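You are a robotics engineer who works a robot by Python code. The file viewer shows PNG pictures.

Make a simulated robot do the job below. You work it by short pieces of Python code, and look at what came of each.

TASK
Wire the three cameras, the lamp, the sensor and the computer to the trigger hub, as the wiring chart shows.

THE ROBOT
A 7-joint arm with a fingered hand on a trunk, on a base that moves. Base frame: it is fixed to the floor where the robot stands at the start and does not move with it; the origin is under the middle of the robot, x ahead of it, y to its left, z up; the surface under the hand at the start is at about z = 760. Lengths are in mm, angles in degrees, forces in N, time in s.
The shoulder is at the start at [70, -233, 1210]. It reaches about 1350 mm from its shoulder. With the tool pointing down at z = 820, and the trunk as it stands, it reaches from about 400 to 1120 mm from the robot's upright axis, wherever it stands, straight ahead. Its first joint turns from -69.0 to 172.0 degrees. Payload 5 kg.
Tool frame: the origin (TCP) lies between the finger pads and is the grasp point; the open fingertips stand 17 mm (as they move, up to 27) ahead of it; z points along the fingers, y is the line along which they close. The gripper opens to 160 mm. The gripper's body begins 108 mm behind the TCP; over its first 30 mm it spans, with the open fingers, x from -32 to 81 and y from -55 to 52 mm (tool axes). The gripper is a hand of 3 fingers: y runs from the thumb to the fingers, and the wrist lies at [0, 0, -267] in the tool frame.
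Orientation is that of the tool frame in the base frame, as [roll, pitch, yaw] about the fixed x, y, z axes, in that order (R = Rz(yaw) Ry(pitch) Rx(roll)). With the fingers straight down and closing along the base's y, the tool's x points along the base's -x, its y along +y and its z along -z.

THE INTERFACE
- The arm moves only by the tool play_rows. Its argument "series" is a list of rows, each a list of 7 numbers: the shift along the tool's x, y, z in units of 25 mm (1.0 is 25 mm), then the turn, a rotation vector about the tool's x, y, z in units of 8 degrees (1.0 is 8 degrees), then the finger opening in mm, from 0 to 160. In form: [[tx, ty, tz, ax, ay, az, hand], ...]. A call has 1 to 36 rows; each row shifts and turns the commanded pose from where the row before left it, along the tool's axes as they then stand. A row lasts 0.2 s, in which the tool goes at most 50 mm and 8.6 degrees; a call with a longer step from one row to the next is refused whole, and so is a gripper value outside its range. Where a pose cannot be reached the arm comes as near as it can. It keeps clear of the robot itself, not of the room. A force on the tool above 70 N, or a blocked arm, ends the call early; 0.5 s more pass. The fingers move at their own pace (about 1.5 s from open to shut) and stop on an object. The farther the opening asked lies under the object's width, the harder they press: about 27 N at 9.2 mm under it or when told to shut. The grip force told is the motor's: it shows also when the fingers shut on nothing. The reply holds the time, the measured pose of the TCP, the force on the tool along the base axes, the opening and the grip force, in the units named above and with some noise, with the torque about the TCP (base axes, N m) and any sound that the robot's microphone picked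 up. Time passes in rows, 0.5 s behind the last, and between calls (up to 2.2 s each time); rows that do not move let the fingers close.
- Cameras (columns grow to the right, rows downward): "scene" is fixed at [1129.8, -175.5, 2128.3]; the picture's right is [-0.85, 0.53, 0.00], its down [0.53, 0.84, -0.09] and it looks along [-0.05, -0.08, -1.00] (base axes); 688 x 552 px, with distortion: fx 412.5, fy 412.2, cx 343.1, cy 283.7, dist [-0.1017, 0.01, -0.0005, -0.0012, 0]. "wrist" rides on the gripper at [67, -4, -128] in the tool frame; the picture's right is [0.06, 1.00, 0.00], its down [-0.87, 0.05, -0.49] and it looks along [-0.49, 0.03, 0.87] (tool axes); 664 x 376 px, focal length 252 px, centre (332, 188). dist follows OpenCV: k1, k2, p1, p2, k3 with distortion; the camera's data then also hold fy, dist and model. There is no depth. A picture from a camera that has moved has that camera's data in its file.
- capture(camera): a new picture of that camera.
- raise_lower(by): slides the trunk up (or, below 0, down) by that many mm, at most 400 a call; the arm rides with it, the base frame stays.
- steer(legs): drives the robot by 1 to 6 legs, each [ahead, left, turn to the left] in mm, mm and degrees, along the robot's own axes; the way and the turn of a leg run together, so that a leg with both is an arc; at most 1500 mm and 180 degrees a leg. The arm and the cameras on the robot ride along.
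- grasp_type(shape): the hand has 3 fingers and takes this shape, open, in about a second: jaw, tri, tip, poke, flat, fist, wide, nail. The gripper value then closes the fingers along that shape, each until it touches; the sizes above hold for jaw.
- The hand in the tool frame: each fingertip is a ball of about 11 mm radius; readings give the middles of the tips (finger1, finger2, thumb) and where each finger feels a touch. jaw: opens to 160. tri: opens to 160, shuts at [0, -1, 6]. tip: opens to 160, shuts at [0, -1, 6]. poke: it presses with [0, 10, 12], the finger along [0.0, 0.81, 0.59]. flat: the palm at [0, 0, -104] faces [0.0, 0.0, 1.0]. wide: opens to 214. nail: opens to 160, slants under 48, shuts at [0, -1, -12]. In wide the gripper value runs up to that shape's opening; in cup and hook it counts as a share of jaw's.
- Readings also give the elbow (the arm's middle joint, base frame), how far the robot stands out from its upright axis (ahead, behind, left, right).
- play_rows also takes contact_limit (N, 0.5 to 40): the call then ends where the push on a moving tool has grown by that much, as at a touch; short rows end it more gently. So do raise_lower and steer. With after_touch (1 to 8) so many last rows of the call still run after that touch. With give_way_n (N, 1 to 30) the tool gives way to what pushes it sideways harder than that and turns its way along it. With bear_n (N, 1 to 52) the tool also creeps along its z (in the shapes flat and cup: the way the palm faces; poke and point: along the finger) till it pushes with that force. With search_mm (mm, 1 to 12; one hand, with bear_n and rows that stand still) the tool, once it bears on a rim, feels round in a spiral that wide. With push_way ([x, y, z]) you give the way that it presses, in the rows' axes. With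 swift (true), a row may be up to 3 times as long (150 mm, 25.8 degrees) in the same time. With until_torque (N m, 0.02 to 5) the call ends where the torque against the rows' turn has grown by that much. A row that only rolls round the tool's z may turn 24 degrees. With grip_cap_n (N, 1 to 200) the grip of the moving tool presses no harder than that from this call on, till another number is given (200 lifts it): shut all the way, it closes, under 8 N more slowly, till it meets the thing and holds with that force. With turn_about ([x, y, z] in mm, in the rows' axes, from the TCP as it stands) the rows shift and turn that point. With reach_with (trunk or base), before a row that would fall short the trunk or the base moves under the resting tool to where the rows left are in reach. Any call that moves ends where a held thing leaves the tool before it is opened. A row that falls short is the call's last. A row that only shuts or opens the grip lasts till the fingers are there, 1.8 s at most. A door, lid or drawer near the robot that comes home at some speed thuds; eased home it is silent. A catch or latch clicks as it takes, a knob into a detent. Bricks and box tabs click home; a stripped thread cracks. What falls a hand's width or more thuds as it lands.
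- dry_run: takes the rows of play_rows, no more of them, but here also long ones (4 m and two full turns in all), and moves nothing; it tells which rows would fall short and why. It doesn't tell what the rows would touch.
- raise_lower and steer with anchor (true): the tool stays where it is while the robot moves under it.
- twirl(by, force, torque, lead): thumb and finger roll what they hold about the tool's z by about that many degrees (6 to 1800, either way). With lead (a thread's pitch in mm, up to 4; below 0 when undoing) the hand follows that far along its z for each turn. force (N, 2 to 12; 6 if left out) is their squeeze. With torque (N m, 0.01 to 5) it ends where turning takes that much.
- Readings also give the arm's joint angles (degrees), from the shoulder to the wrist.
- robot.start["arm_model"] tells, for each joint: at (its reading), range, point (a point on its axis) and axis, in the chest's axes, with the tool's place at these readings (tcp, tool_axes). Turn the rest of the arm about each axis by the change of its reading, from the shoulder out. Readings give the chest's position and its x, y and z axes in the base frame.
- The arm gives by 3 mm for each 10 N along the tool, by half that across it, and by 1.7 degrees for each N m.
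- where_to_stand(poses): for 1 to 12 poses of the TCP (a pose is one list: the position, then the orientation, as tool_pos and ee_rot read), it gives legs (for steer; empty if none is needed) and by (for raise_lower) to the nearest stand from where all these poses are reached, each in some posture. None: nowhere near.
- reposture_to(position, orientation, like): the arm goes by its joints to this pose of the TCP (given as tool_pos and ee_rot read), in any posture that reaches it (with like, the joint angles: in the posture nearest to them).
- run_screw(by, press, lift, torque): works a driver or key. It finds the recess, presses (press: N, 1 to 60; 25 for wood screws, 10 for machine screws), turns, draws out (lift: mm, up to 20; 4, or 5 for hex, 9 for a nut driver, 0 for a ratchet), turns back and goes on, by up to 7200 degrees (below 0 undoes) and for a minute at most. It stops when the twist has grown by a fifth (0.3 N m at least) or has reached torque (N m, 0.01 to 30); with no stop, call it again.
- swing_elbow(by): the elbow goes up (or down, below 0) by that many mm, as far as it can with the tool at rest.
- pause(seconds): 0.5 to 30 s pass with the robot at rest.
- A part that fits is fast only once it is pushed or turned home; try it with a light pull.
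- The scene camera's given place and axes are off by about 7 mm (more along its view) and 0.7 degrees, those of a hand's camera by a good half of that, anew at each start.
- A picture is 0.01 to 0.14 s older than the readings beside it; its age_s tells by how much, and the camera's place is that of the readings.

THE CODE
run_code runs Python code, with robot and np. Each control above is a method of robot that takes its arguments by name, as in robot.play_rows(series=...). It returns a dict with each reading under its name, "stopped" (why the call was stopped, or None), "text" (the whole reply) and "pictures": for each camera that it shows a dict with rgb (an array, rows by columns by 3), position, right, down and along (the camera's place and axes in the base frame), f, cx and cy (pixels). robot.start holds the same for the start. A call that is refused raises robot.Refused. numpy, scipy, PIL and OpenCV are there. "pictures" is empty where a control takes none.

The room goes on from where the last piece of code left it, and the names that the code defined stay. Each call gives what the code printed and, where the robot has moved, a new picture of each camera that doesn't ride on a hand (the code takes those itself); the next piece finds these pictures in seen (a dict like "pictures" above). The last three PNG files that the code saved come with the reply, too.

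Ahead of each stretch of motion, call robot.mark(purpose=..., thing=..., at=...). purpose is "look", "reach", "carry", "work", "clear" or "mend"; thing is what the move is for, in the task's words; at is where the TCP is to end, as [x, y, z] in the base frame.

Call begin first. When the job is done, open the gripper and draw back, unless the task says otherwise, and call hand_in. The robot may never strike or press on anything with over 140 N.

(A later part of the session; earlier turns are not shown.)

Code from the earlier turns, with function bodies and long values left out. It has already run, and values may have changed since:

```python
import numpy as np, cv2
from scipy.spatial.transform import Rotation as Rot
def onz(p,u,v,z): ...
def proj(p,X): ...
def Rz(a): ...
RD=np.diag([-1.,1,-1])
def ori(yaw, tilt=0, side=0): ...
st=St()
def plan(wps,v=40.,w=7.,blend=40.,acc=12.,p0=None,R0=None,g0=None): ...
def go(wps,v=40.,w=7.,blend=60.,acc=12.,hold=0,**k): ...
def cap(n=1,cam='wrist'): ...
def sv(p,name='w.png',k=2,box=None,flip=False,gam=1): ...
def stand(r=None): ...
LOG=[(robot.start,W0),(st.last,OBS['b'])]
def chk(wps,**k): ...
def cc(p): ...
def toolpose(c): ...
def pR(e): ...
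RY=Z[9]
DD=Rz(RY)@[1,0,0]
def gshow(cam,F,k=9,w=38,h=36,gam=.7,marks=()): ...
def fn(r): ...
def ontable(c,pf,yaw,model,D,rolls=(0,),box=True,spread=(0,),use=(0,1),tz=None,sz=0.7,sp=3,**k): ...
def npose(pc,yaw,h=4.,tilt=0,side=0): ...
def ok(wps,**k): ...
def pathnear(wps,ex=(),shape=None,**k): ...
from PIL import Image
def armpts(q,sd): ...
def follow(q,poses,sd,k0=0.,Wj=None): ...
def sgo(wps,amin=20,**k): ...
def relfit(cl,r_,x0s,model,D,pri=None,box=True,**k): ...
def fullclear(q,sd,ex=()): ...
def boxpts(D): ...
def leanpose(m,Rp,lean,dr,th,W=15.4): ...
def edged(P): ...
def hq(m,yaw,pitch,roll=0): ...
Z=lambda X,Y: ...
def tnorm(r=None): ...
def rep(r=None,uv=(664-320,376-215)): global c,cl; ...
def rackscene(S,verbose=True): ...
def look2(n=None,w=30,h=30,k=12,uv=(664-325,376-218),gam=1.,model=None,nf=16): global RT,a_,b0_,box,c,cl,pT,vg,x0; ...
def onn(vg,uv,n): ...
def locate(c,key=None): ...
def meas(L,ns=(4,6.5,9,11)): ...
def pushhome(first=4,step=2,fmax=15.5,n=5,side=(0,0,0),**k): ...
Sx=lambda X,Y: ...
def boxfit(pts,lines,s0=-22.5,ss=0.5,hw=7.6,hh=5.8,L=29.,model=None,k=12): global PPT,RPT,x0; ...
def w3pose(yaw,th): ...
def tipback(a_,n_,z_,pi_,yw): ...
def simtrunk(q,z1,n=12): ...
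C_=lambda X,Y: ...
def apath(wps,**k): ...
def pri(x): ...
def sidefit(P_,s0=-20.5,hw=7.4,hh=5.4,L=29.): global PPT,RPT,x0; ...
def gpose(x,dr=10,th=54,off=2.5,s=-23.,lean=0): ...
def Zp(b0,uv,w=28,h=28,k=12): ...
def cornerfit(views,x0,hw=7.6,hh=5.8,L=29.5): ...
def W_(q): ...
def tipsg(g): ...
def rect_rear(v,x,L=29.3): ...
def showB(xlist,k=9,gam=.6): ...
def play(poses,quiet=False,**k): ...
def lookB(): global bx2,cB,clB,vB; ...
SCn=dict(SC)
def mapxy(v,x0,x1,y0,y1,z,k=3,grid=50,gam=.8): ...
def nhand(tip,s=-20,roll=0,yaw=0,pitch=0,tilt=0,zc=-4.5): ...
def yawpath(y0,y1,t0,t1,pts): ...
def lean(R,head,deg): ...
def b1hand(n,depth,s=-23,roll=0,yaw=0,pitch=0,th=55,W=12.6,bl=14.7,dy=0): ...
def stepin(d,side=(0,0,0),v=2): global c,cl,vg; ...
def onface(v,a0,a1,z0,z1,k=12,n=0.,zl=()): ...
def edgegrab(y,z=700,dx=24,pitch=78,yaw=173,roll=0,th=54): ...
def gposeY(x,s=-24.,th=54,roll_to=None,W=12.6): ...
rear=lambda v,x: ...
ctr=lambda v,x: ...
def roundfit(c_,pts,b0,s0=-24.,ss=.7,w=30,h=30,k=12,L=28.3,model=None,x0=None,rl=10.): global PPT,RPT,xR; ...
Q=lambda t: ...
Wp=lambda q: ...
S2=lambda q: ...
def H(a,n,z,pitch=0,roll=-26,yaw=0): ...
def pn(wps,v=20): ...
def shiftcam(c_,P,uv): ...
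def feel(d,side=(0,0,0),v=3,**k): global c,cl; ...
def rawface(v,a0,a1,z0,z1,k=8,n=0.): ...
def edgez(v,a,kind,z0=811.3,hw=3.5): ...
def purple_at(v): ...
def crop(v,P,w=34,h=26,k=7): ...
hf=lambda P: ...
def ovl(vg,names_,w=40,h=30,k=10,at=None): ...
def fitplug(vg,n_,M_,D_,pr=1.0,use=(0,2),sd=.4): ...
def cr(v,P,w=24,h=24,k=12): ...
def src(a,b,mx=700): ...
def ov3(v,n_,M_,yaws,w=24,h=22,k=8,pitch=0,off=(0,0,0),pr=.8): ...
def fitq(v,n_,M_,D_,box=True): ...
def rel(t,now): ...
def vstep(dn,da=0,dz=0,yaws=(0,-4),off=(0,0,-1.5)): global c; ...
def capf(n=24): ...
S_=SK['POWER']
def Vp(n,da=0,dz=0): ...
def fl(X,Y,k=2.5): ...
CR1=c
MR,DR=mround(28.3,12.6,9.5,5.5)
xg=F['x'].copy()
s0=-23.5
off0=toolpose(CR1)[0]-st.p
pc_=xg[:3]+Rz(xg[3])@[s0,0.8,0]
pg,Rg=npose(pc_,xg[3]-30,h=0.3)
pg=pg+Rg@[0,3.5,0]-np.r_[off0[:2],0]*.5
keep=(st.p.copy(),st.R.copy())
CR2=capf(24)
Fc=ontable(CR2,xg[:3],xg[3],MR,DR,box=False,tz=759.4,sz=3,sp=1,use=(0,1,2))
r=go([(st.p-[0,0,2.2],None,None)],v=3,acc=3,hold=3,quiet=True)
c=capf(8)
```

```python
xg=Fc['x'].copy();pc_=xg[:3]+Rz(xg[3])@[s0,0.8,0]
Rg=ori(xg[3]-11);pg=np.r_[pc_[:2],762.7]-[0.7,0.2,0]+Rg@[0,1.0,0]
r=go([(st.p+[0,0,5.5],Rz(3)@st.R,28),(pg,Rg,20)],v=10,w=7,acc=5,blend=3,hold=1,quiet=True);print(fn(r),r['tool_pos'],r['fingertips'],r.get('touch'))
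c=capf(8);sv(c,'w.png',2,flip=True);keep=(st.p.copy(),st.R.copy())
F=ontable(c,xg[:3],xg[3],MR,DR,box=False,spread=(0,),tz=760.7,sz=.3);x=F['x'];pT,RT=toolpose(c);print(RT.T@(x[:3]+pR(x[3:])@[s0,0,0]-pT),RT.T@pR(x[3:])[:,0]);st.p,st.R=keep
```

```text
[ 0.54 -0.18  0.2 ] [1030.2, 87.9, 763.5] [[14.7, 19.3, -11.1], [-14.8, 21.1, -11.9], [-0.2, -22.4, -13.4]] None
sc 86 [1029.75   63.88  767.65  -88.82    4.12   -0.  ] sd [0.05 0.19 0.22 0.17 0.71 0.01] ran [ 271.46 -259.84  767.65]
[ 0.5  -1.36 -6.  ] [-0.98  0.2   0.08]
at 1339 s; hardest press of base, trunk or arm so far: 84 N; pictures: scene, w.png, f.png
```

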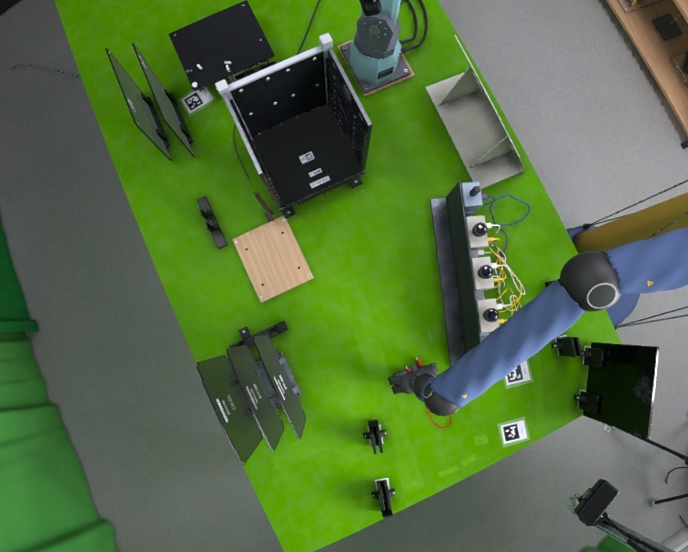

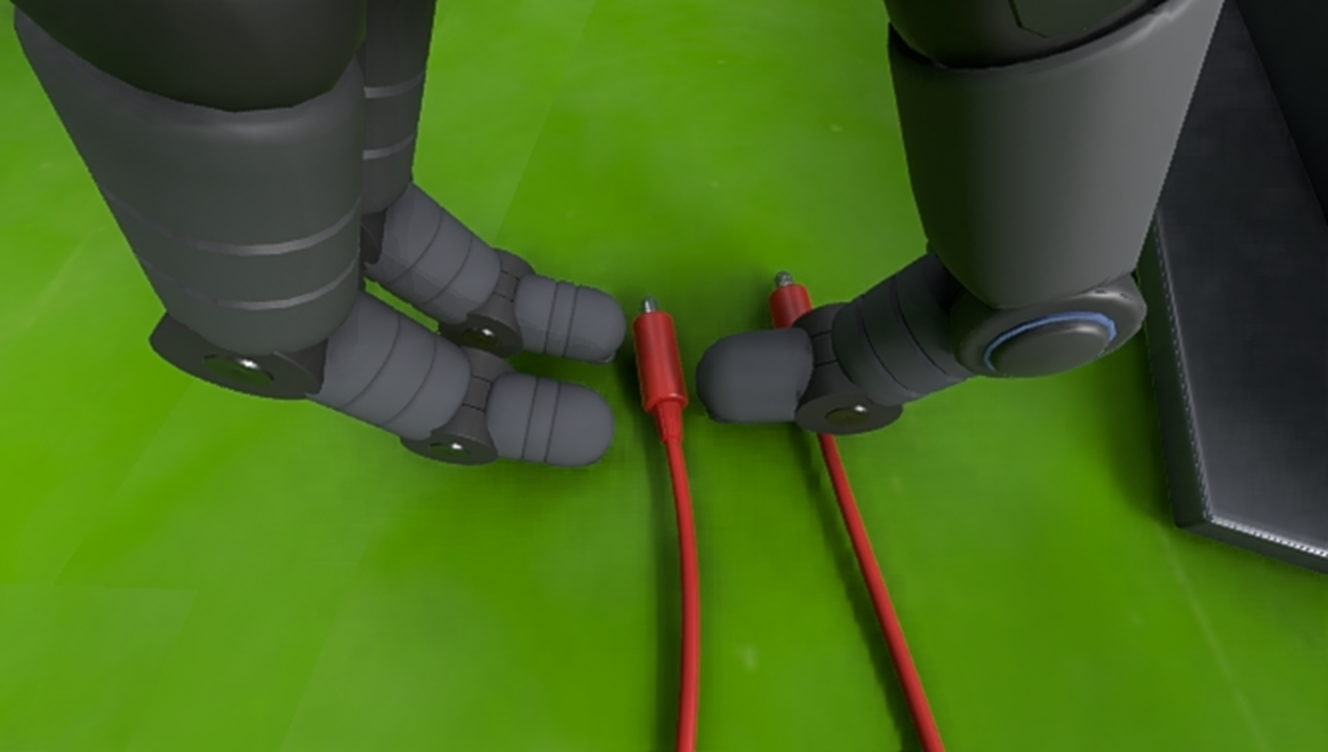

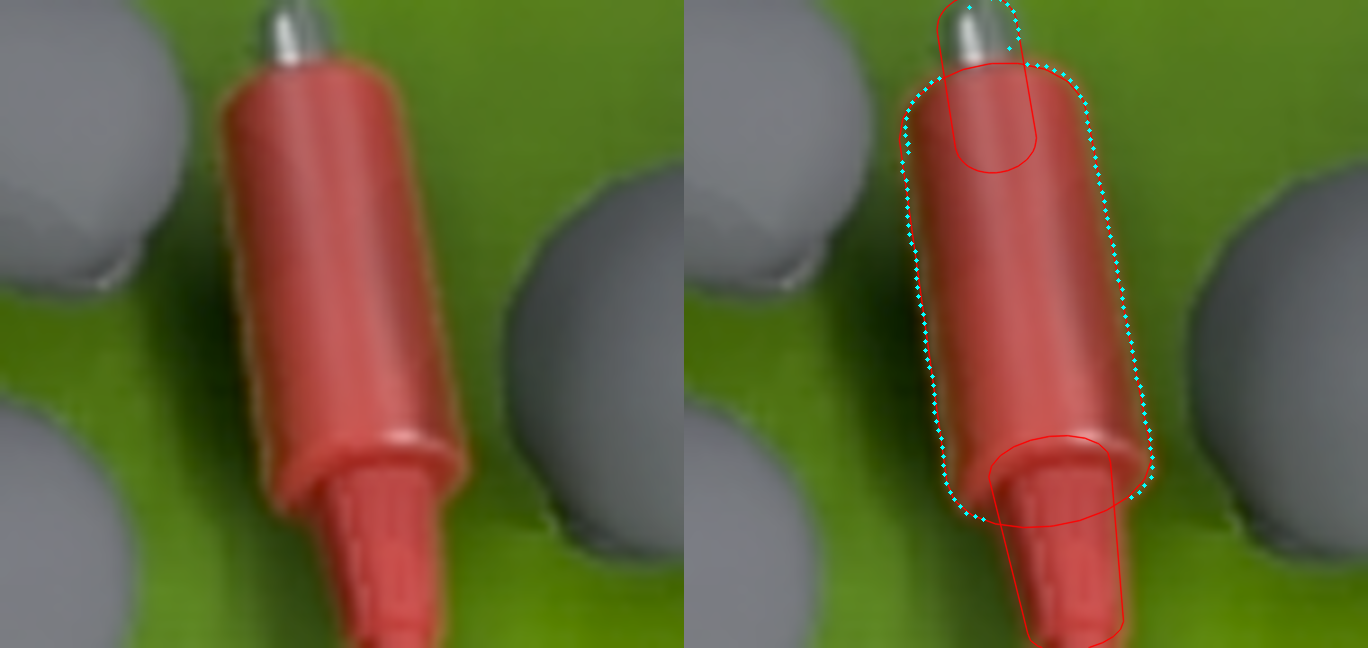

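```python
R1=Rz(7)@st.R;p1=st.p+st.R@[-0.3,-0.5,0.4]
r=play([(p1,R1,16),(p1,R1,0.),(p1,R1,0.)],grip_cap_n=10,quiet=True);print('shut',fn(r),r['tool_pos'],r['finger_force'],r['fingertips'],r.get('touch'))
robot.mark(purpose='carry',thing='red plug to LAMP POWER, to take a new grip there',at=nhand(S_+DD*6,-23.5,-13)[0].round().tolist())
if r['finger_force']>6:
    r=go([(st.p+[0,0,30],None,None)],v=8,acc=4,hold=1,quiet=True);print(fn(r),r['finger_force'],r['fingertips'],r.get('touch'))
c=capf(16);sv(c,'w.png',2,flip=True);pT,RT=toolpose(c)
PPT=np.array([-23,-0.5,-4.]);RPT=RD.T.copy();x0=np.r_[pT+RT@PPT,Rot.from_matrix(RT@RPT).as_euler('ZYX',degrees=True)[0],0,0]
F=relfit(c,r,[x0,x0+[0,0,0,5,0,0],x0+[0,0,0,-5,0,0],x0+[0,0,0,0,-6,0]],MR,DR,pri=lambda x:[x[5]/.01,x[4]/5],box=False)
x=F['x'];print(RT.T@(x[:3]-pT),RT.T@pR(x[3:])[:,0]);Image.fromarray(gshow(cc(c),F,w=30,h=44)).save('f.png')
```

```text
shut [-0.18  0.29  0.62] [1029.4, 86.9, 765.1] 10.2 [[15.2, 10.1, -11.7], [-15.4, 11.5, -11.7], [-0.6, -15.3, -13.1]] [[9.3, 3.7, -1.9], [-12.6, 5.1, -3.4], [-4.6, -6.9, -3.3]]
[-0.4  -0.54 -0.7 ] 9.8 [[15.2, 10.1, -11.7], [-15.9, 11.5, -10.5], [-0.6, -15.3, -13.1]] [[10.0, 3.2, -2.9], [-11.4, 5.6, -2.1], [-5.0, -7.5, -1.5]]
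sc 38 [ 268.54 -259.65  794.24] [-66.47  -2.17  -0.  ] [0.07 0.46 0.51 0.22 2.35 0.01] balls [[-40.3, 10.6, 12.2], [-9.3, 11.9, 9.9], [-24.5, -14.9, 13.1]]
[-25.55  -0.36  -0.95] [-1.    0.   -0.04]
at 1342 s; hardest press of base, trunk or arm so far: 84 N; pictures: scene, w.png, f.png
```

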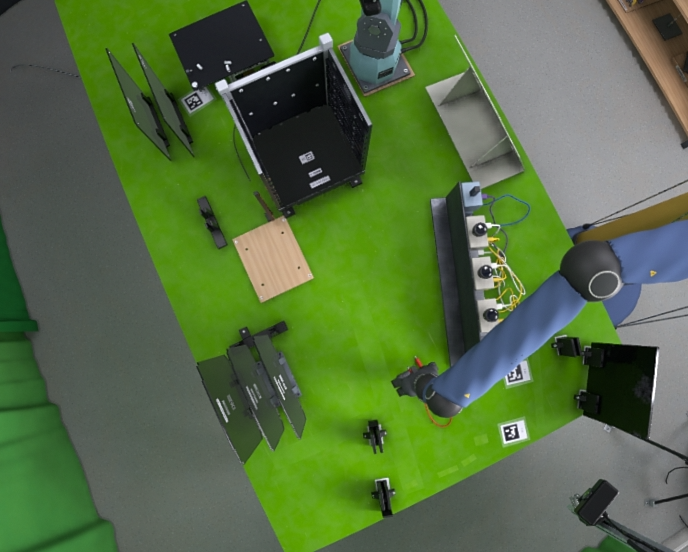

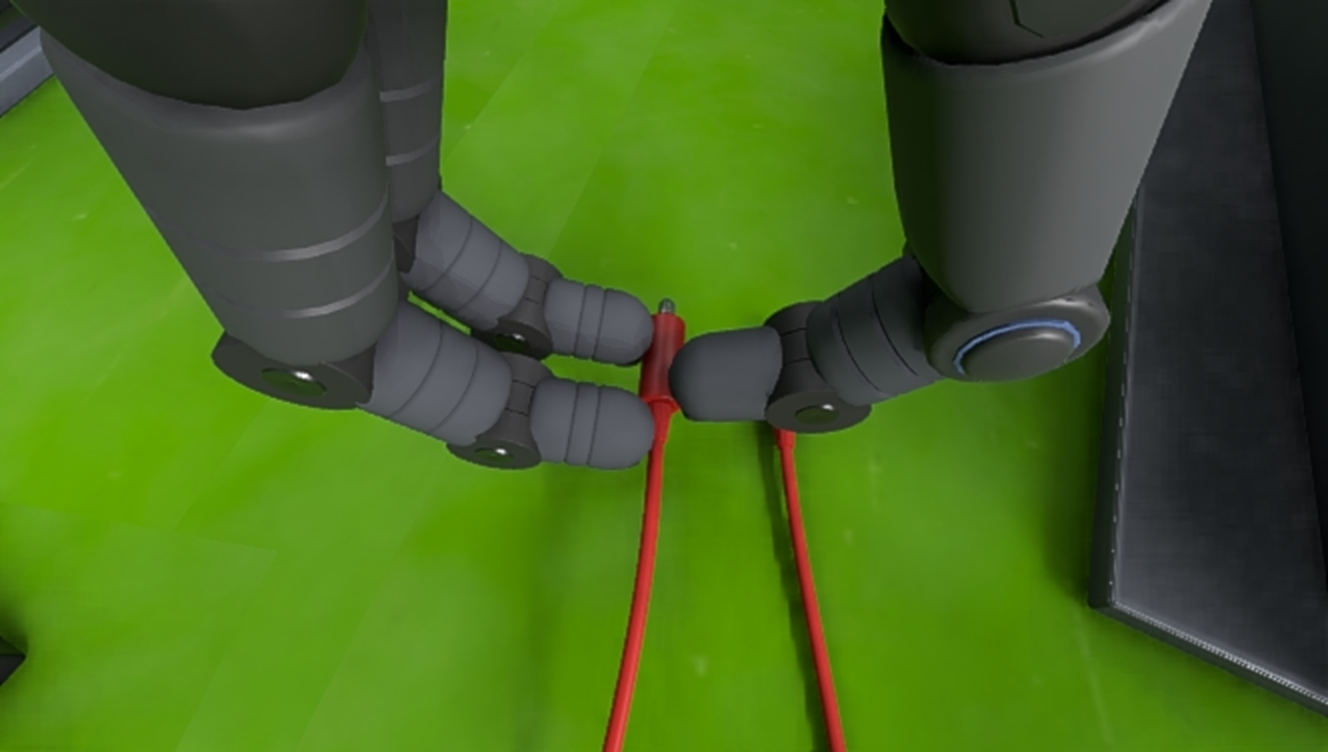

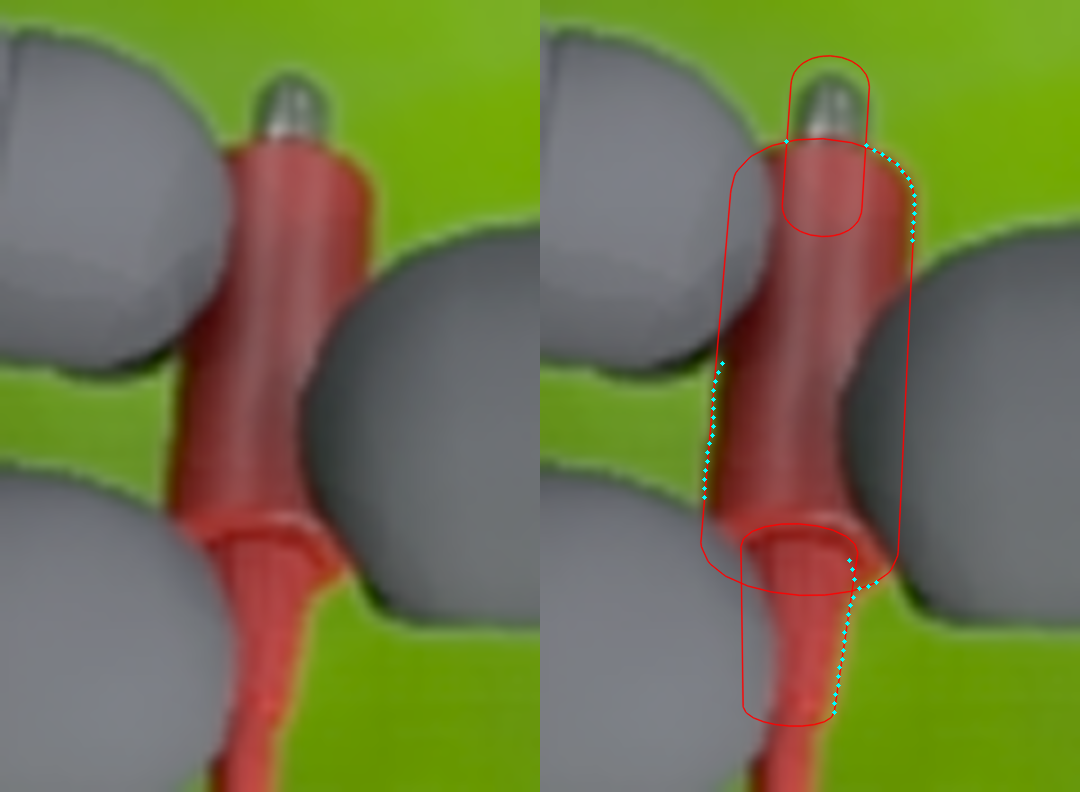

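```python
CR3=c
for i,(r_,v) in enumerate(LOG):
    if r_.get('shape')=='nail' and r_['finger_force']>4: print(i,r_['time_s'],r_['finger_force'],r_['fingertips'],r_.get('touch'))
print(st.last['fingertips'],st.last['touch'])
```

```text
48 171.5 5.1 [[14.7, 7.3, -13.1], [-15.0, 11.8, -10.8], [-0.1, -14.3, -13.0]] [None, [-8.7, 4.3, -1.9], [-7.0, -6.9, -1.6]]
52 235.5 9.9 [[14.7, 11.0, -12.0], [-14.3, 11.7, -11.8], [-0.1, -14.7, -12.8]] [[10.4, 5.3, -2.3], [-13.2, 5.3, -2.2], [-1.3, -7.5, -1.4]]
59 301.1 10.0 [[15.6, 10.1, -11.7], [-13.2, 12.6, -12.4], [0.3, -14.8, -12.7]] [[9.0, 1.6, -2.1], [-10.5, 3.6, -3.3], [-4.9, -7.4, -3.2]]
60 302.4 10.1 [[15.6, 10.1, -11.7], [-13.2, 12.6, -12.4], [0.3, -14.8, -12.7]] [[9.1, 2.4, -2.1], [-11.2, 3.9, -3.0], [-5.2, -7.6, -3.6]]
61 312.4 8.3 [[15.6, 9.9, -11.3], [-15.4, 12.2, -10.8], [-0.2, -14.6, -13.7]] [[8.7, 2.8, -0.9], [-12.2, 3.3, -4.0], [-4.3, -6.9, -3.2]]
62 312.4 8.3 [[15.6, 9.9, -11.3], [-15.4, 12.2, -10.8], [-0.2, -14.6, -13.7]] [[8.7, 2.8, -0.9], [-12.2, 3.3, -4.0], [-4.3, -6.9, -3.2]]
63 312.4 8.3 [[15.6, 9.9, -11.3], [-15.4, 12.2, -10.8], [-0.2, -14.6, -13.7]] [[8.7, 2.8, -0.9], [-12.2, 3.3, -4.0], [-4.3, -6.9, -3.2]]
82 443.9 10.3 [[15.4, 13.0, -12.0], [-15.0, 11.5, -13.0], [-0.8, -15.9, -13.7]] [[11.1, 5.1, -9.2], [-14.7, 4.3, -7.8], [0.4, -7.3, -10.1]]
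83 476.9 10.4 [[15.0, 13.2, -10.3], [-15.2, 11.8, -12.2], [0.5, -14.0, -13.1]] [[10.9, 6.4, -6.3], [-12.2, 3.7, -5.9], [-3.3, -5.7, -5.6]]
91 530.5 4.7 [[14.9, 10.6, -11.7], [-14.7, 13.4, -10.8], [-0.2, -15.3, -13.7]] [[13.8, 3.0, -6.5], [-14.9, 3.5, -8.4], [0.7, -6.3, -8.1]]
92 532.7 10.3 [[15.0, 9.8, -12.5], [-15.0, 11.2, -12.2], [-0.2, -15.3, -13.7]] [[11.4, 2.9, -2.9], [-15.2, 5.3, -8.3], [-3.2, -5.5, -5.8]]
93 532.7 10.3 [[15.0, 9.8, -12.5], [-15.0, 11.2, -12.2], [-0.2, -15.3, -13.7]] [[11.4, 2.9, -2.9], [-15.2, 5.3, -8.3], [-3.2, -5.5, -5.8]]
94 536.4 9.9 [[15.0, 9.8, -12.5], [-15.4, 12.6, -11.2], [-0.2, -15.3, -13.7]] [[11.6, 3.1, -3.3], [-14.7, 4.5, -7.4], [-2.5, -5.8, -7.4]]
102 605.0 10.0 [[14.5, 15.3, -11.9], [-15.1, 15.1, -11.4], [-0.4, -17.7, -13.8]] [[12.6, 8.3, -13.3], [-15.5, 6.9, -12.7], [0.6, -9.0, -13.6]]
103 606.2 9.5 [[15.1, 15.8, -13.8], [-15.1, 15.1, -11.4], [-0.7, -19.1, -13.7]] [[12.3, 7.2, -13.0], [-14.9, 6.3, -12.8], [-0.5, -8.3, -13.9]]
[[15.2, 10.1, -11.7], [-15.9, 11.5, -10.5], [-0.6, -15.3, -13.1]] [[10.0, 3.2, -2.9], [-11.4, 5.6, -2.1], [-5.0, -7.5, -1.5]]
at 1342 s; hardest press of base, trunk or arm so far: 84 N; pictures: none, as the robot has not moved
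```

```python
ca=capf(30);r=robot.pause(seconds=2.);st.last=r;cb=capf(30);print(r['fingertips'],r['touch'],r['finger_force'])
b=(310,150,356,230)
A_=ca['rgbf'][b[1]:b[3],b[0]:b[2]];B_=cb['rgbf'][b[1]:b[3],b[0]:b[2]];C_=CR3['rgbf'][b[1]:b[3],b[0]:b[2]]
im=np.hstack([A_,B_,128+4*(B_-A_),128+4*(B_-C_)]).clip(0,255).astype(np.uint8)
Image.fromarray(im).resize((im.shape[1]*8,im.shape[0]*8),Image.BICUBIC).rotate(180).save('z.png')
```

```text
[[15.2, 10.1, -11.7], [-15.9, 11.5, -10.5], [-0.6, -15.3, -13.1]] [[8.7, 3.3, -1.9], [-12.2, 5.0, -2.0], [-5.3, -6.9, -3.0]] 10.0
at 1344 s; hardest press of base, trunk or arm so far: 84 N; pictures: scene, z.png
```

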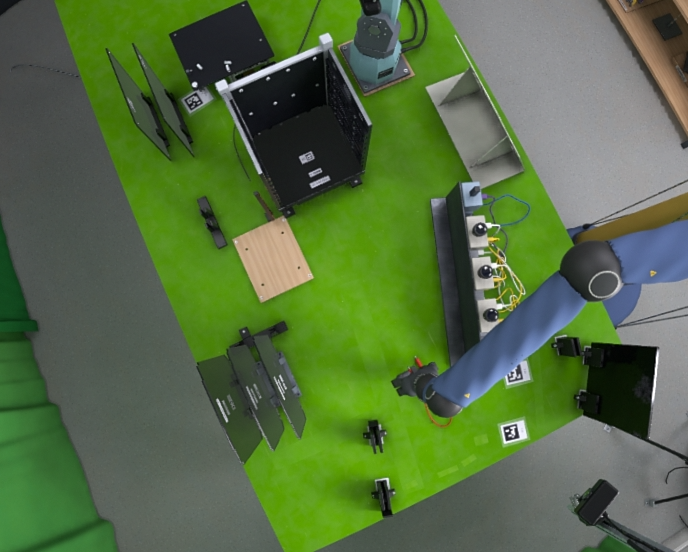

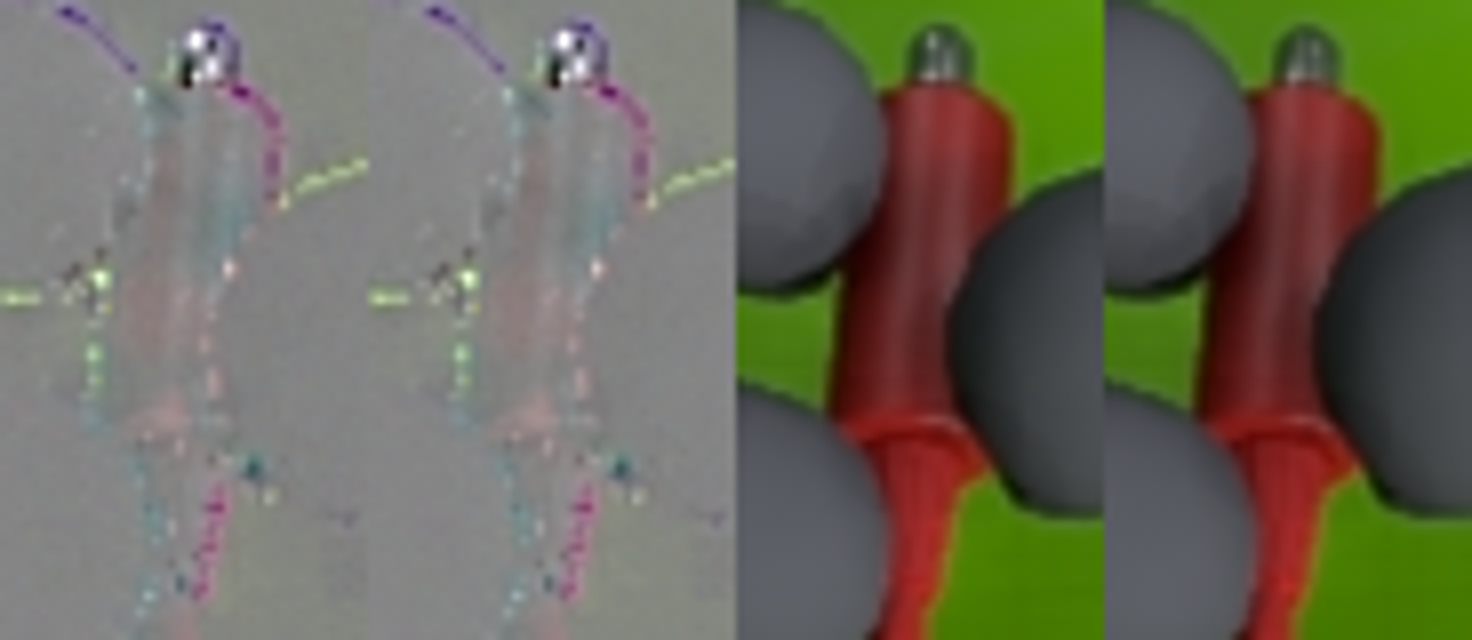

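```python
cord0=np.array([(1029,100),(1030,140),(1036,190),(1048,235),(1050,265),(1040,290),(1018,298),(998,285),(984,250),(981,200),(983,150),(986,100),(987,63)],float)
d_=np.r_[0,np.cumsum(np.linalg.norm(np.diff(cord0,axis=0),axis=1))];print(d_[-1]);N=27;seg=d_[-1]/(N-1)
X0=np.c_[np.interp(np.linspace(0,d_[-1],N),d_,cord0[:,0]),np.interp(np.linspace(0,d_[-1],N),d_,cord0[:,1]),np.full(N,762.5)]
def simcord(X,poses,mu=.7,kb=.012,sub=60):
    X=X.copy();V=np.zeros_like(X);dt=.2/sub;w=np.ones(N);w[:2]=0;w[-2:]=.2;prev=poses[0]
    for p,R in poses[1:]+[poses[-1]]*3:
        for j in range(sub):
            t=(j+1)/sub;pp=prev[0]*(1-t)+p*t;ax=(prev[1]@[1,0,0])*(1-t)+(R@[1,0,0])*t
            Xo=X.copy();V[:,2]-=9810*dt;X=X+V*dt;X[0]=pp+ax*14;X[1]=X[0]+ax*seg
            pen=np.zeros(N)
            b=(X[:-2]+X[2:])/2-X[1:-1];X[1:-1]+=kb*2*b*w[1:-1,None];X[:-2]-=kb*b*w[:-2,None];X[2:]-=kb*b*w[2:,None]
            for it in range(14):
                for o in (0,1):
                    i=np.arange(o,N-1,2);e=X[i+1]-X[i];l=np.linalg.norm(e,axis=1);c_=((l-seg)/l/(w[i]+w[i+1]+1e-9))[:,None]*e;X[i]+=w[i,None]*c_;X[i+1]-=w[i+1,None]*c_
                q=np.maximum(762.5-X[:,2],0);X[:,2]+=q;pen+=q
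                dx=X[:,:2]-Xo[:,:2];l=np.linalg.norm(dx,axis=1)+1e-9;k_=np.minimum(mu*(q if it else pen)/l,1);X[:,:2]-=dx*k_[:,None]
            V=(X-Xo)/dt*.985
        prev=(p,R)
    return X
pA,RA=nhand(S_-DD*40+[0,0,6],-24,-13)
cands={'A':[((1010,170,880),-75,10),((930,320,935),-50,22),((760,345,1010),-30,18),((680,265,965),RY,5)],
       'B':[((1010,200,880),-75,10),((930,380,935),-50,24),((790,380,1010),-30,22),((690,270,965),RY,5)],
       'C':[((1000,200,880),-75,10),((900,370,940),-50,24),((740,360,1050),-30,22),((680,260,975),RY,5)]}
im=mapxy(SCn,550,1150,0,520,761,k=1.5);col={'A':(255,255,0),'B':(0,255,255),'C':(255,0,255)};WP={}
for k,L in cands.items():
    wps=[(np.array(p,float),lean(ori(y),15,l),0) for p,y,l in L]+[(pA,RA,0)];WP[k]=wps
    ps=[(st.p,st.R)]+[(p,R) for p,R,g in plan(wps,v=28,blend=70,acc=6)];X=simcord(X0,ps)
    print(k,X[-1].round(),X[-3].round(),apath(wps,v=28,blend=70),pathnear(wps)[:3]);chk(wps,v=28,blend=70)
    cv2.polylines(im,[np.c_[(520-X[:,1])*1.5,(1150-X[:,0])*1.5].astype(np.int32)],False,col[k],2)
Image.fromarray(im).save('o.png')
```

```text
466.1287598822504
A [960. 115. 762.] [934. 140. 762.] ((7, 'rig'), 8, array([ 64.,  79., -94., 106., -76., -10.,  97.]), array([ 628.,  -97., 1468.])) [('table', (42.2, 'th0.0')), ('tops', (47.8, 'f20.75')), ('A_TRIG', (58.5, 'th1.0'))]
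28 clear (64, 'lens240') | every row is in reach
B [964. 125. 762.] [940. 152. 762.] ((0, 'rig'), 8, array([ 65.,  79., -95., 106., -76., -10.,  98.]), array([ 629.,  -97., 1470.])) [('table', (41.1, 'th0.0')), ('tops', (47.8, 'f20.75')), ('A_TRIG', (58.5, 'th1.0'))]
29 clear (64, 'lens240') | every row is in reach
C [939. 153. 762.] [913. 177. 762.] ((7, 'rig'), 8, array([ 64.,  79., -94., 106., -76., -10.,  97.]), array([ 629.,  -97., 1469.])) [('table', (40.9, 'th0.0')), ('tops', (47.8, 'f20.75')), ('A_TRIG', (58.5, 'th1.0'))]
30 clear (64, 'lens240') | every row is in reach
at 1344 s; hardest press of base, trunk or arm so far: 84 N; pictures: scene, o.png
```

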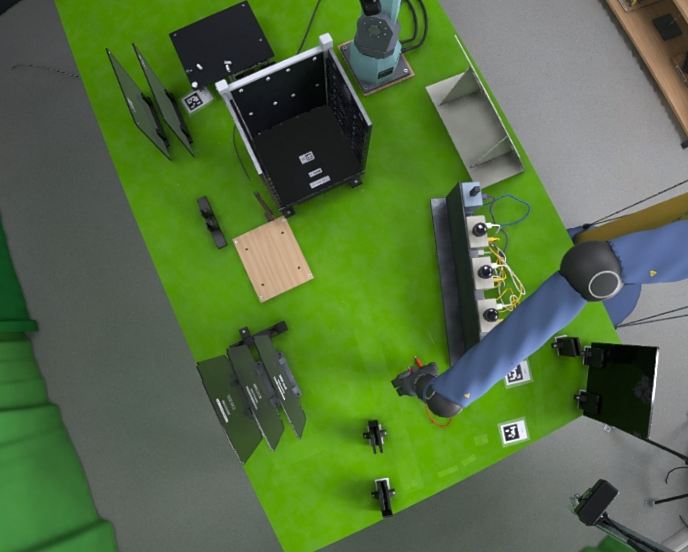

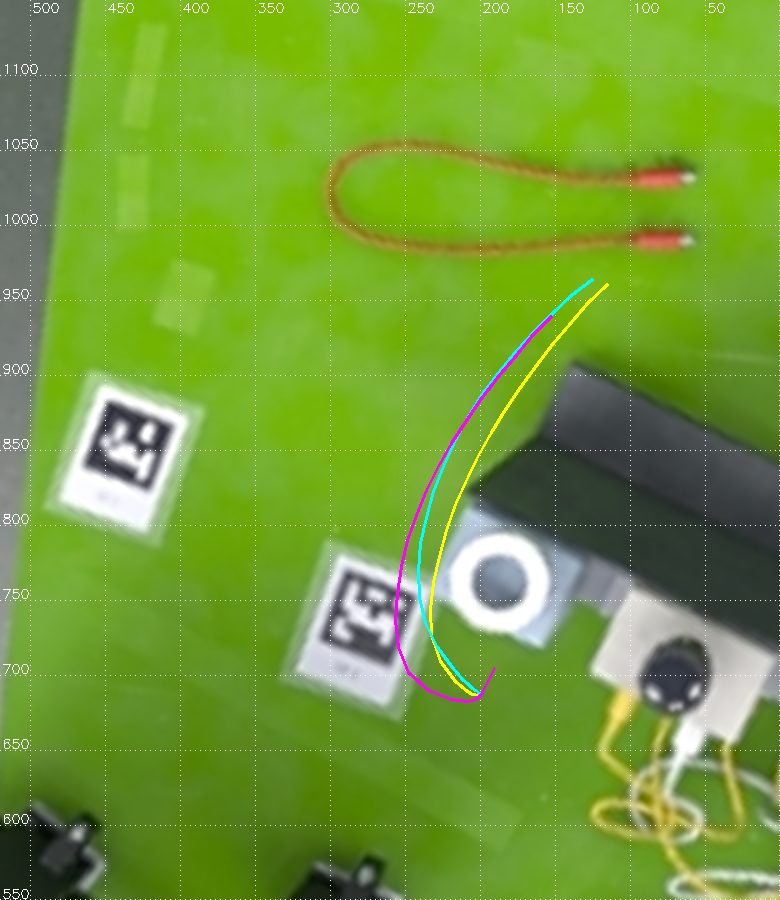

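```python
def armtrace(wps,q=None,p=None,R=None,**k):
    p=st.p if p is None else p;R=st.R if R is None else R;q=st.last['joint angles'] if q is None else q
    ps=[(p,R)]+[(a,b) for a,b,g in plan(wps,p0=p,R0=R,g0=0,**k)];qs=follow(q,ps,stand());return ps,qs
ps,qs=armtrace(WP['C'],v=28,blend=70)
for (p,R),q in list(zip(ps,qs))[::3]:
    pts,pw=armpts(q,stand());print(p.round(),q.round(),fullclear(q,stand()),pts[3].round(),pts[4].round(),pts[5].round())
```

```text
[1029.   87.  792.] [ 56.  65. -90.  46. -58.  11. 121.] (134, 'rig') [ 663.    7. 1382.] [1016.  107. 1166.] [1025.   91. 1074.]
[1016.  136.  830.] [ 58.  71. -89.  61. -56.   3. 122.] (104, 'rig') [ 655.  -32. 1416.] [ 982.  140. 1205.] [ 992.  137. 1111.]
[995. 201. 875.] [ 61.  74. -89.  75. -54.  -6. 120.] (49, 'rig') [ 647.  -58. 1441.] [ 936.  185. 1245.] [ 945.  196. 1152.]
[959. 269. 904.] [ 63.  75. -89.  87. -53. -16. 118.] (7, 'rig') [ 645.  -66. 1451.] [ 881.  238. 1268.] [ 885.  258. 1176.]
[918. 335. 930.] [ 64.  75. -89.  97. -53. -25. 116.] (25, 'rig') [ 648.  -60. 1453.] [ 823.  289. 1283.] [ 820.  317. 1193.]
[863. 366. 966.] [ 66.  76. -89. 107. -56. -31. 114.] (66, 'rig') [ 647.  -65. 1462.] [ 767.  316. 1315.] [ 757.  343. 1225.]
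[ 795.  363. 1012.] [ 69.  78. -88. 117. -65. -33. 115.] (124, 'rig') [ 639.  -83. 1478.] [ 708.  322. 1364.] [ 692.  341. 1273.]
[ 737.  341. 1030.] [ 70.  81. -88. 124. -70. -30. 115.] (163, 'rig') [ 628. -101. 1489.] [ 669.  311. 1389.] [ 650.  323. 1297.]
[698. 288. 996.] [ 68.  84. -90. 124. -69. -22. 109.] (161, 'rig') [ 610. -129. 1496.] [ 671.  271. 1365.] [ 650.  281. 1274.]
[696. 229. 947.] [ 66.  83. -92. 116. -71. -15. 102.] (120, 'rig') [ 612. -126. 1488.] [ 712.  253. 1320.] [ 690.  252. 1228.]
[717. 184. 908.] [ 64.  79. -94. 106. -76. -10.  97.] (80, 'rig') [ 629.  -97. 1469.] [ 765.  255. 1273.] [ 740.  242. 1183.]
at 1344 s; hardest press of base, trunk or arm so far: 84 N; pictures: none, as the robot has not moved
```

```python
cands={'A':[((1005,175,822),-78,8),((930,330,835),-52,20),((790,385,870),-35,20),((745,375,1170),-28,25),((675,270,1000),RY,12)],
       'B':[((1005,175,822),-78,8),((930,340,835),-52,20),((800,410,870),-35,20),((770,410,1150),-28,22),((675,280,1000),RY,12)],
       'C':[((1005,175,822),-78,8),((930,340,835),-52,20),((800,410,870),-35,20),((765,400,1210),-28,28),((675,280,1010),RY,12)]}
im=mapxy(SCn,550,1150,0,520,761,k=1.5)
kw=dict(v=30,blend=70,acc=6)
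for k,L in cands.items():
    wps=[(np.array(p,float),lean(ori(y),25,l),0) for p,y,l in L]+[(pA,RA,0)];WP[k]=wps
    ps=[(st.p,st.R)]+[(p,R) for p,R,g in plan(wps,**kw)];X=simcord(X0,ps)
    print(k,max(p[2] for p,R in ps).round(),X[-1].round(),X[-3].round(),apath(wps,**kw),pathnear(wps)[:3]);chk(wps,**kw)
    cv2.polylines(im,[np.c_[(520-X[:,1])*1.5,(1150-X[:,0])*1.5].astype(np.int32)],False,col[k],2)
Image.fromarray(im).save('o.png')
```

```text
A 1138.0 [862. 242. 762.] [834. 265. 762.] ((69, 'rig'), 7, array([ 65.,  79., -94., 106., -76., -10.,  98.]), array([ 629.,  -97., 1470.])) [('table', (37.6, 'th0.0')), ('tops', (47.8, 'f20.75')), ('A_TRIG', (58.5, 'th1.0'))]
40 clear (60, 'rack') | every row is in reach
B 1121.0 [880. 246. 762.] [855. 271. 762.] ((67, 'rig'), 7, array([ 65.,  79., -95., 106., -76., -10.,  98.]), array([ 629.,  -97., 1470.])) [('table', (37.5, 'th0.0')), ('tops', (47.8, 'f20.75')), ('A_TRIG', (58.5, 'th1.0'))]
40 clear (62, 'rack') | every row is in reach
C 1179.0 [829. 309. 762.] [802. 332. 762.] ((67, 'rig'), 4, array([ 66.,  79., -95., 106., -76., -10.,  98.]), array([ 629.,  -97., 1470.])) [('table', (37.6, 'th0.0')), ('tops', (47.8, 'f20.75')), ('A_TRIG', (58.5, 'th1.0'))]
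43 clear (62, 'rack') | every row is in reach
at 1344 s; hardest press of base, trunk or arm so far: 84 N; pictures: scene, o.png
```

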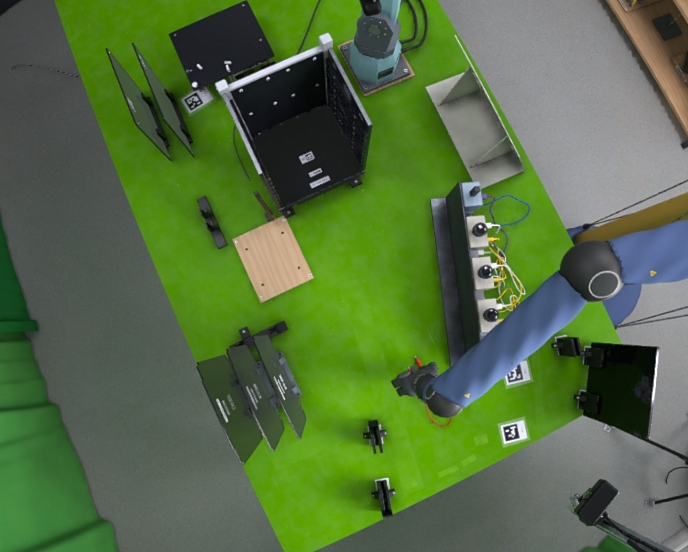

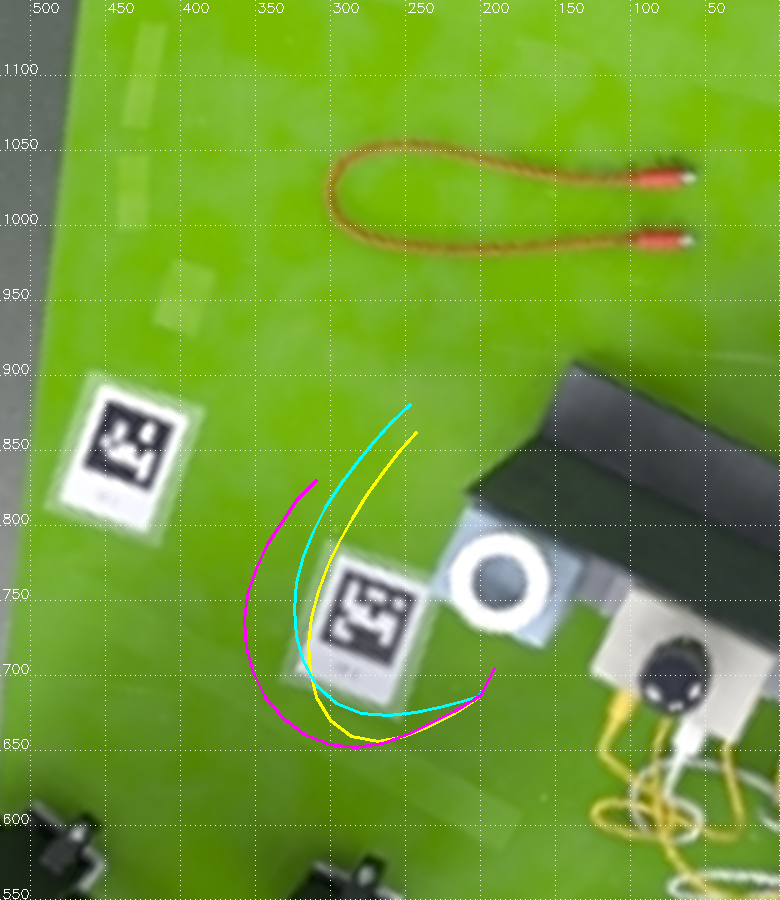

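```python
for z in (1330,1500): print([onz(SCn,u,v,z).round().tolist() for u,v in ((598,495),(615,522),(650,546))])
L=[((1005,175,822),-78,8),((930,340,835),-52,20),((800,410,870),-35,20),((765,400,1135),-28,25)]
wps=[(np.array(p,float),lean(ori(y),25,l),0) for p,y,l in L]
r=sgo(wps,amin=55,v=30,blend=70,acc=5,hold=1);print(r['joint angles'],r['elbow'],r['fingertips'],r.get('touch'))
s=cap(6,'scene');SCn['rgb']=s['rgb'];Image.fromarray(mapxy(SCn,550,1150,0,520,761,k=1.5)).save('o.png')
c=capf(4);sv(c,'w.png',2,flip=True)
```

```text
[[884.0, 391.0, 1330.0], [882.0, 462.0, 1330.0], [843.0, 556.0, 1330.0]]
[[937.0, 271.0, 1500.0], [935.0, 326.0, 1500.0], [904.0, 400.0, 1500.0]]
29 clear (62, 'rack') | every row is in reach
arm ((67, 'rig'), 8, array([ 78.,  79., -83., 126., -76., -27., 116.]), array([ 639.,  -85., 1507.]))
t 1350.5 pos [766.3, 401.2, 1136.5] rot [159.8, 14.5, 149.4] F [-0.2, -0.3, -0.8] M [0.0, 0.0, 0.04] w 2.3 gf 10.1 stop None
[75.9, 78.8, -81.8, 125.8, -76.1, -28.3, 116.2] [643.3, -83.2, 1500.5] [[15.2, 10.1, -11.7], [-14.5, 11.6, -11.8], [-0.6, -15.3, -13.1]] [[9.5, 1.1, -1.8], [-8.9, 4.8, -2.2], [-5.4, -6.7, -2.4]]
at 1352 s; hardest press of base, trunk or arm so far: 84 N; pictures: scene, o.png, w.png
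```

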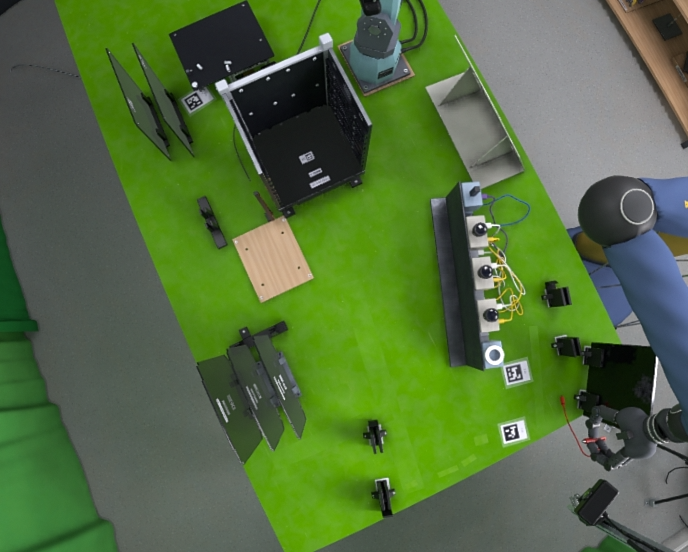

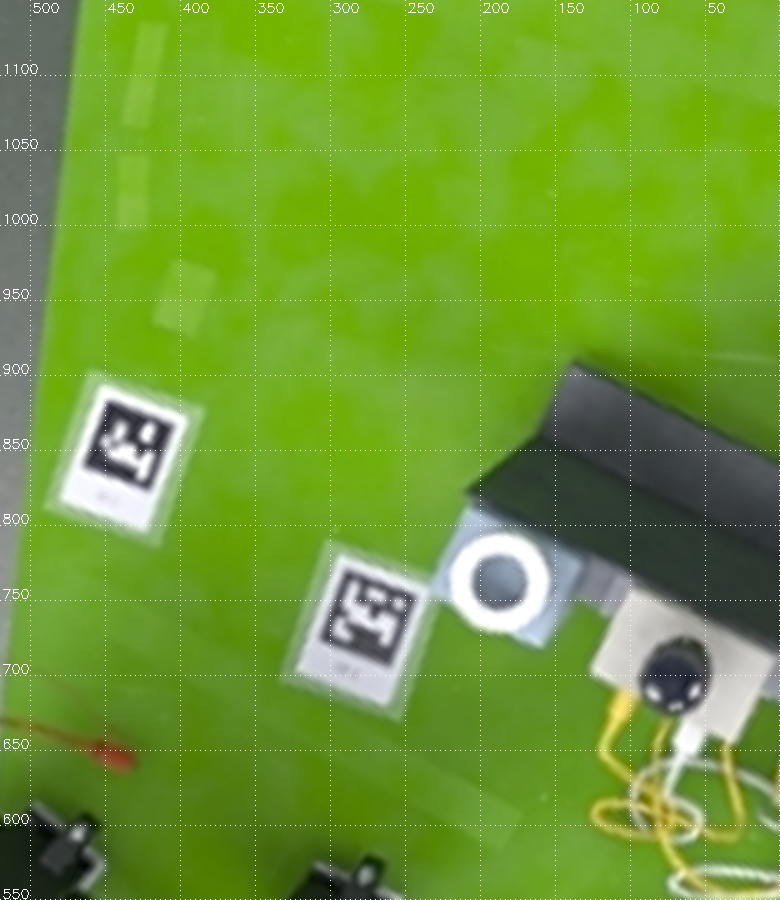

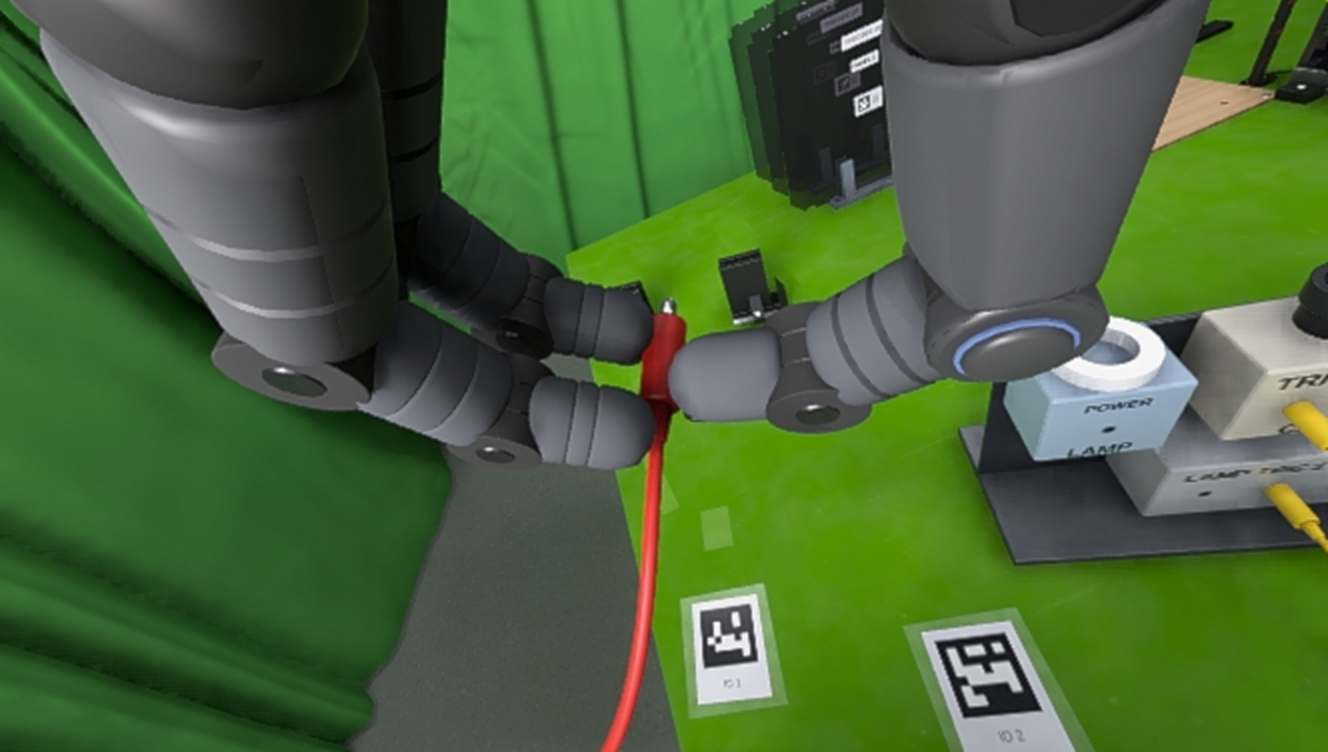

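```python
s=cap(12,'scene');SCn['rgb']=s['rgb'];sv(s,'s.png',8,box=(500,360,660,490),gam=.8)
print(robot.capture(camera='scene')['pictures']['scene'].get('age_s'))
pT,RT=toolpose(c);print(proj(SCn,[pT,pT+RT@[14,0,0],pT+RT@[60,0,0]]))
for z in (765,800,850,900): print(z,onz(SCn,562.5,400,z).round())
```

```text
0.029
[[592.45 440.48]
 [596.64 439.68]
 [610.09 437.09]]
765 [646. 444. 765.]
800 [658. 428. 800.]
850 [676. 405. 850.]
900 [694. 382. 900.]
at 1352 s; hardest press of base, trunk or arm so far: 84 N; pictures: s.png
```

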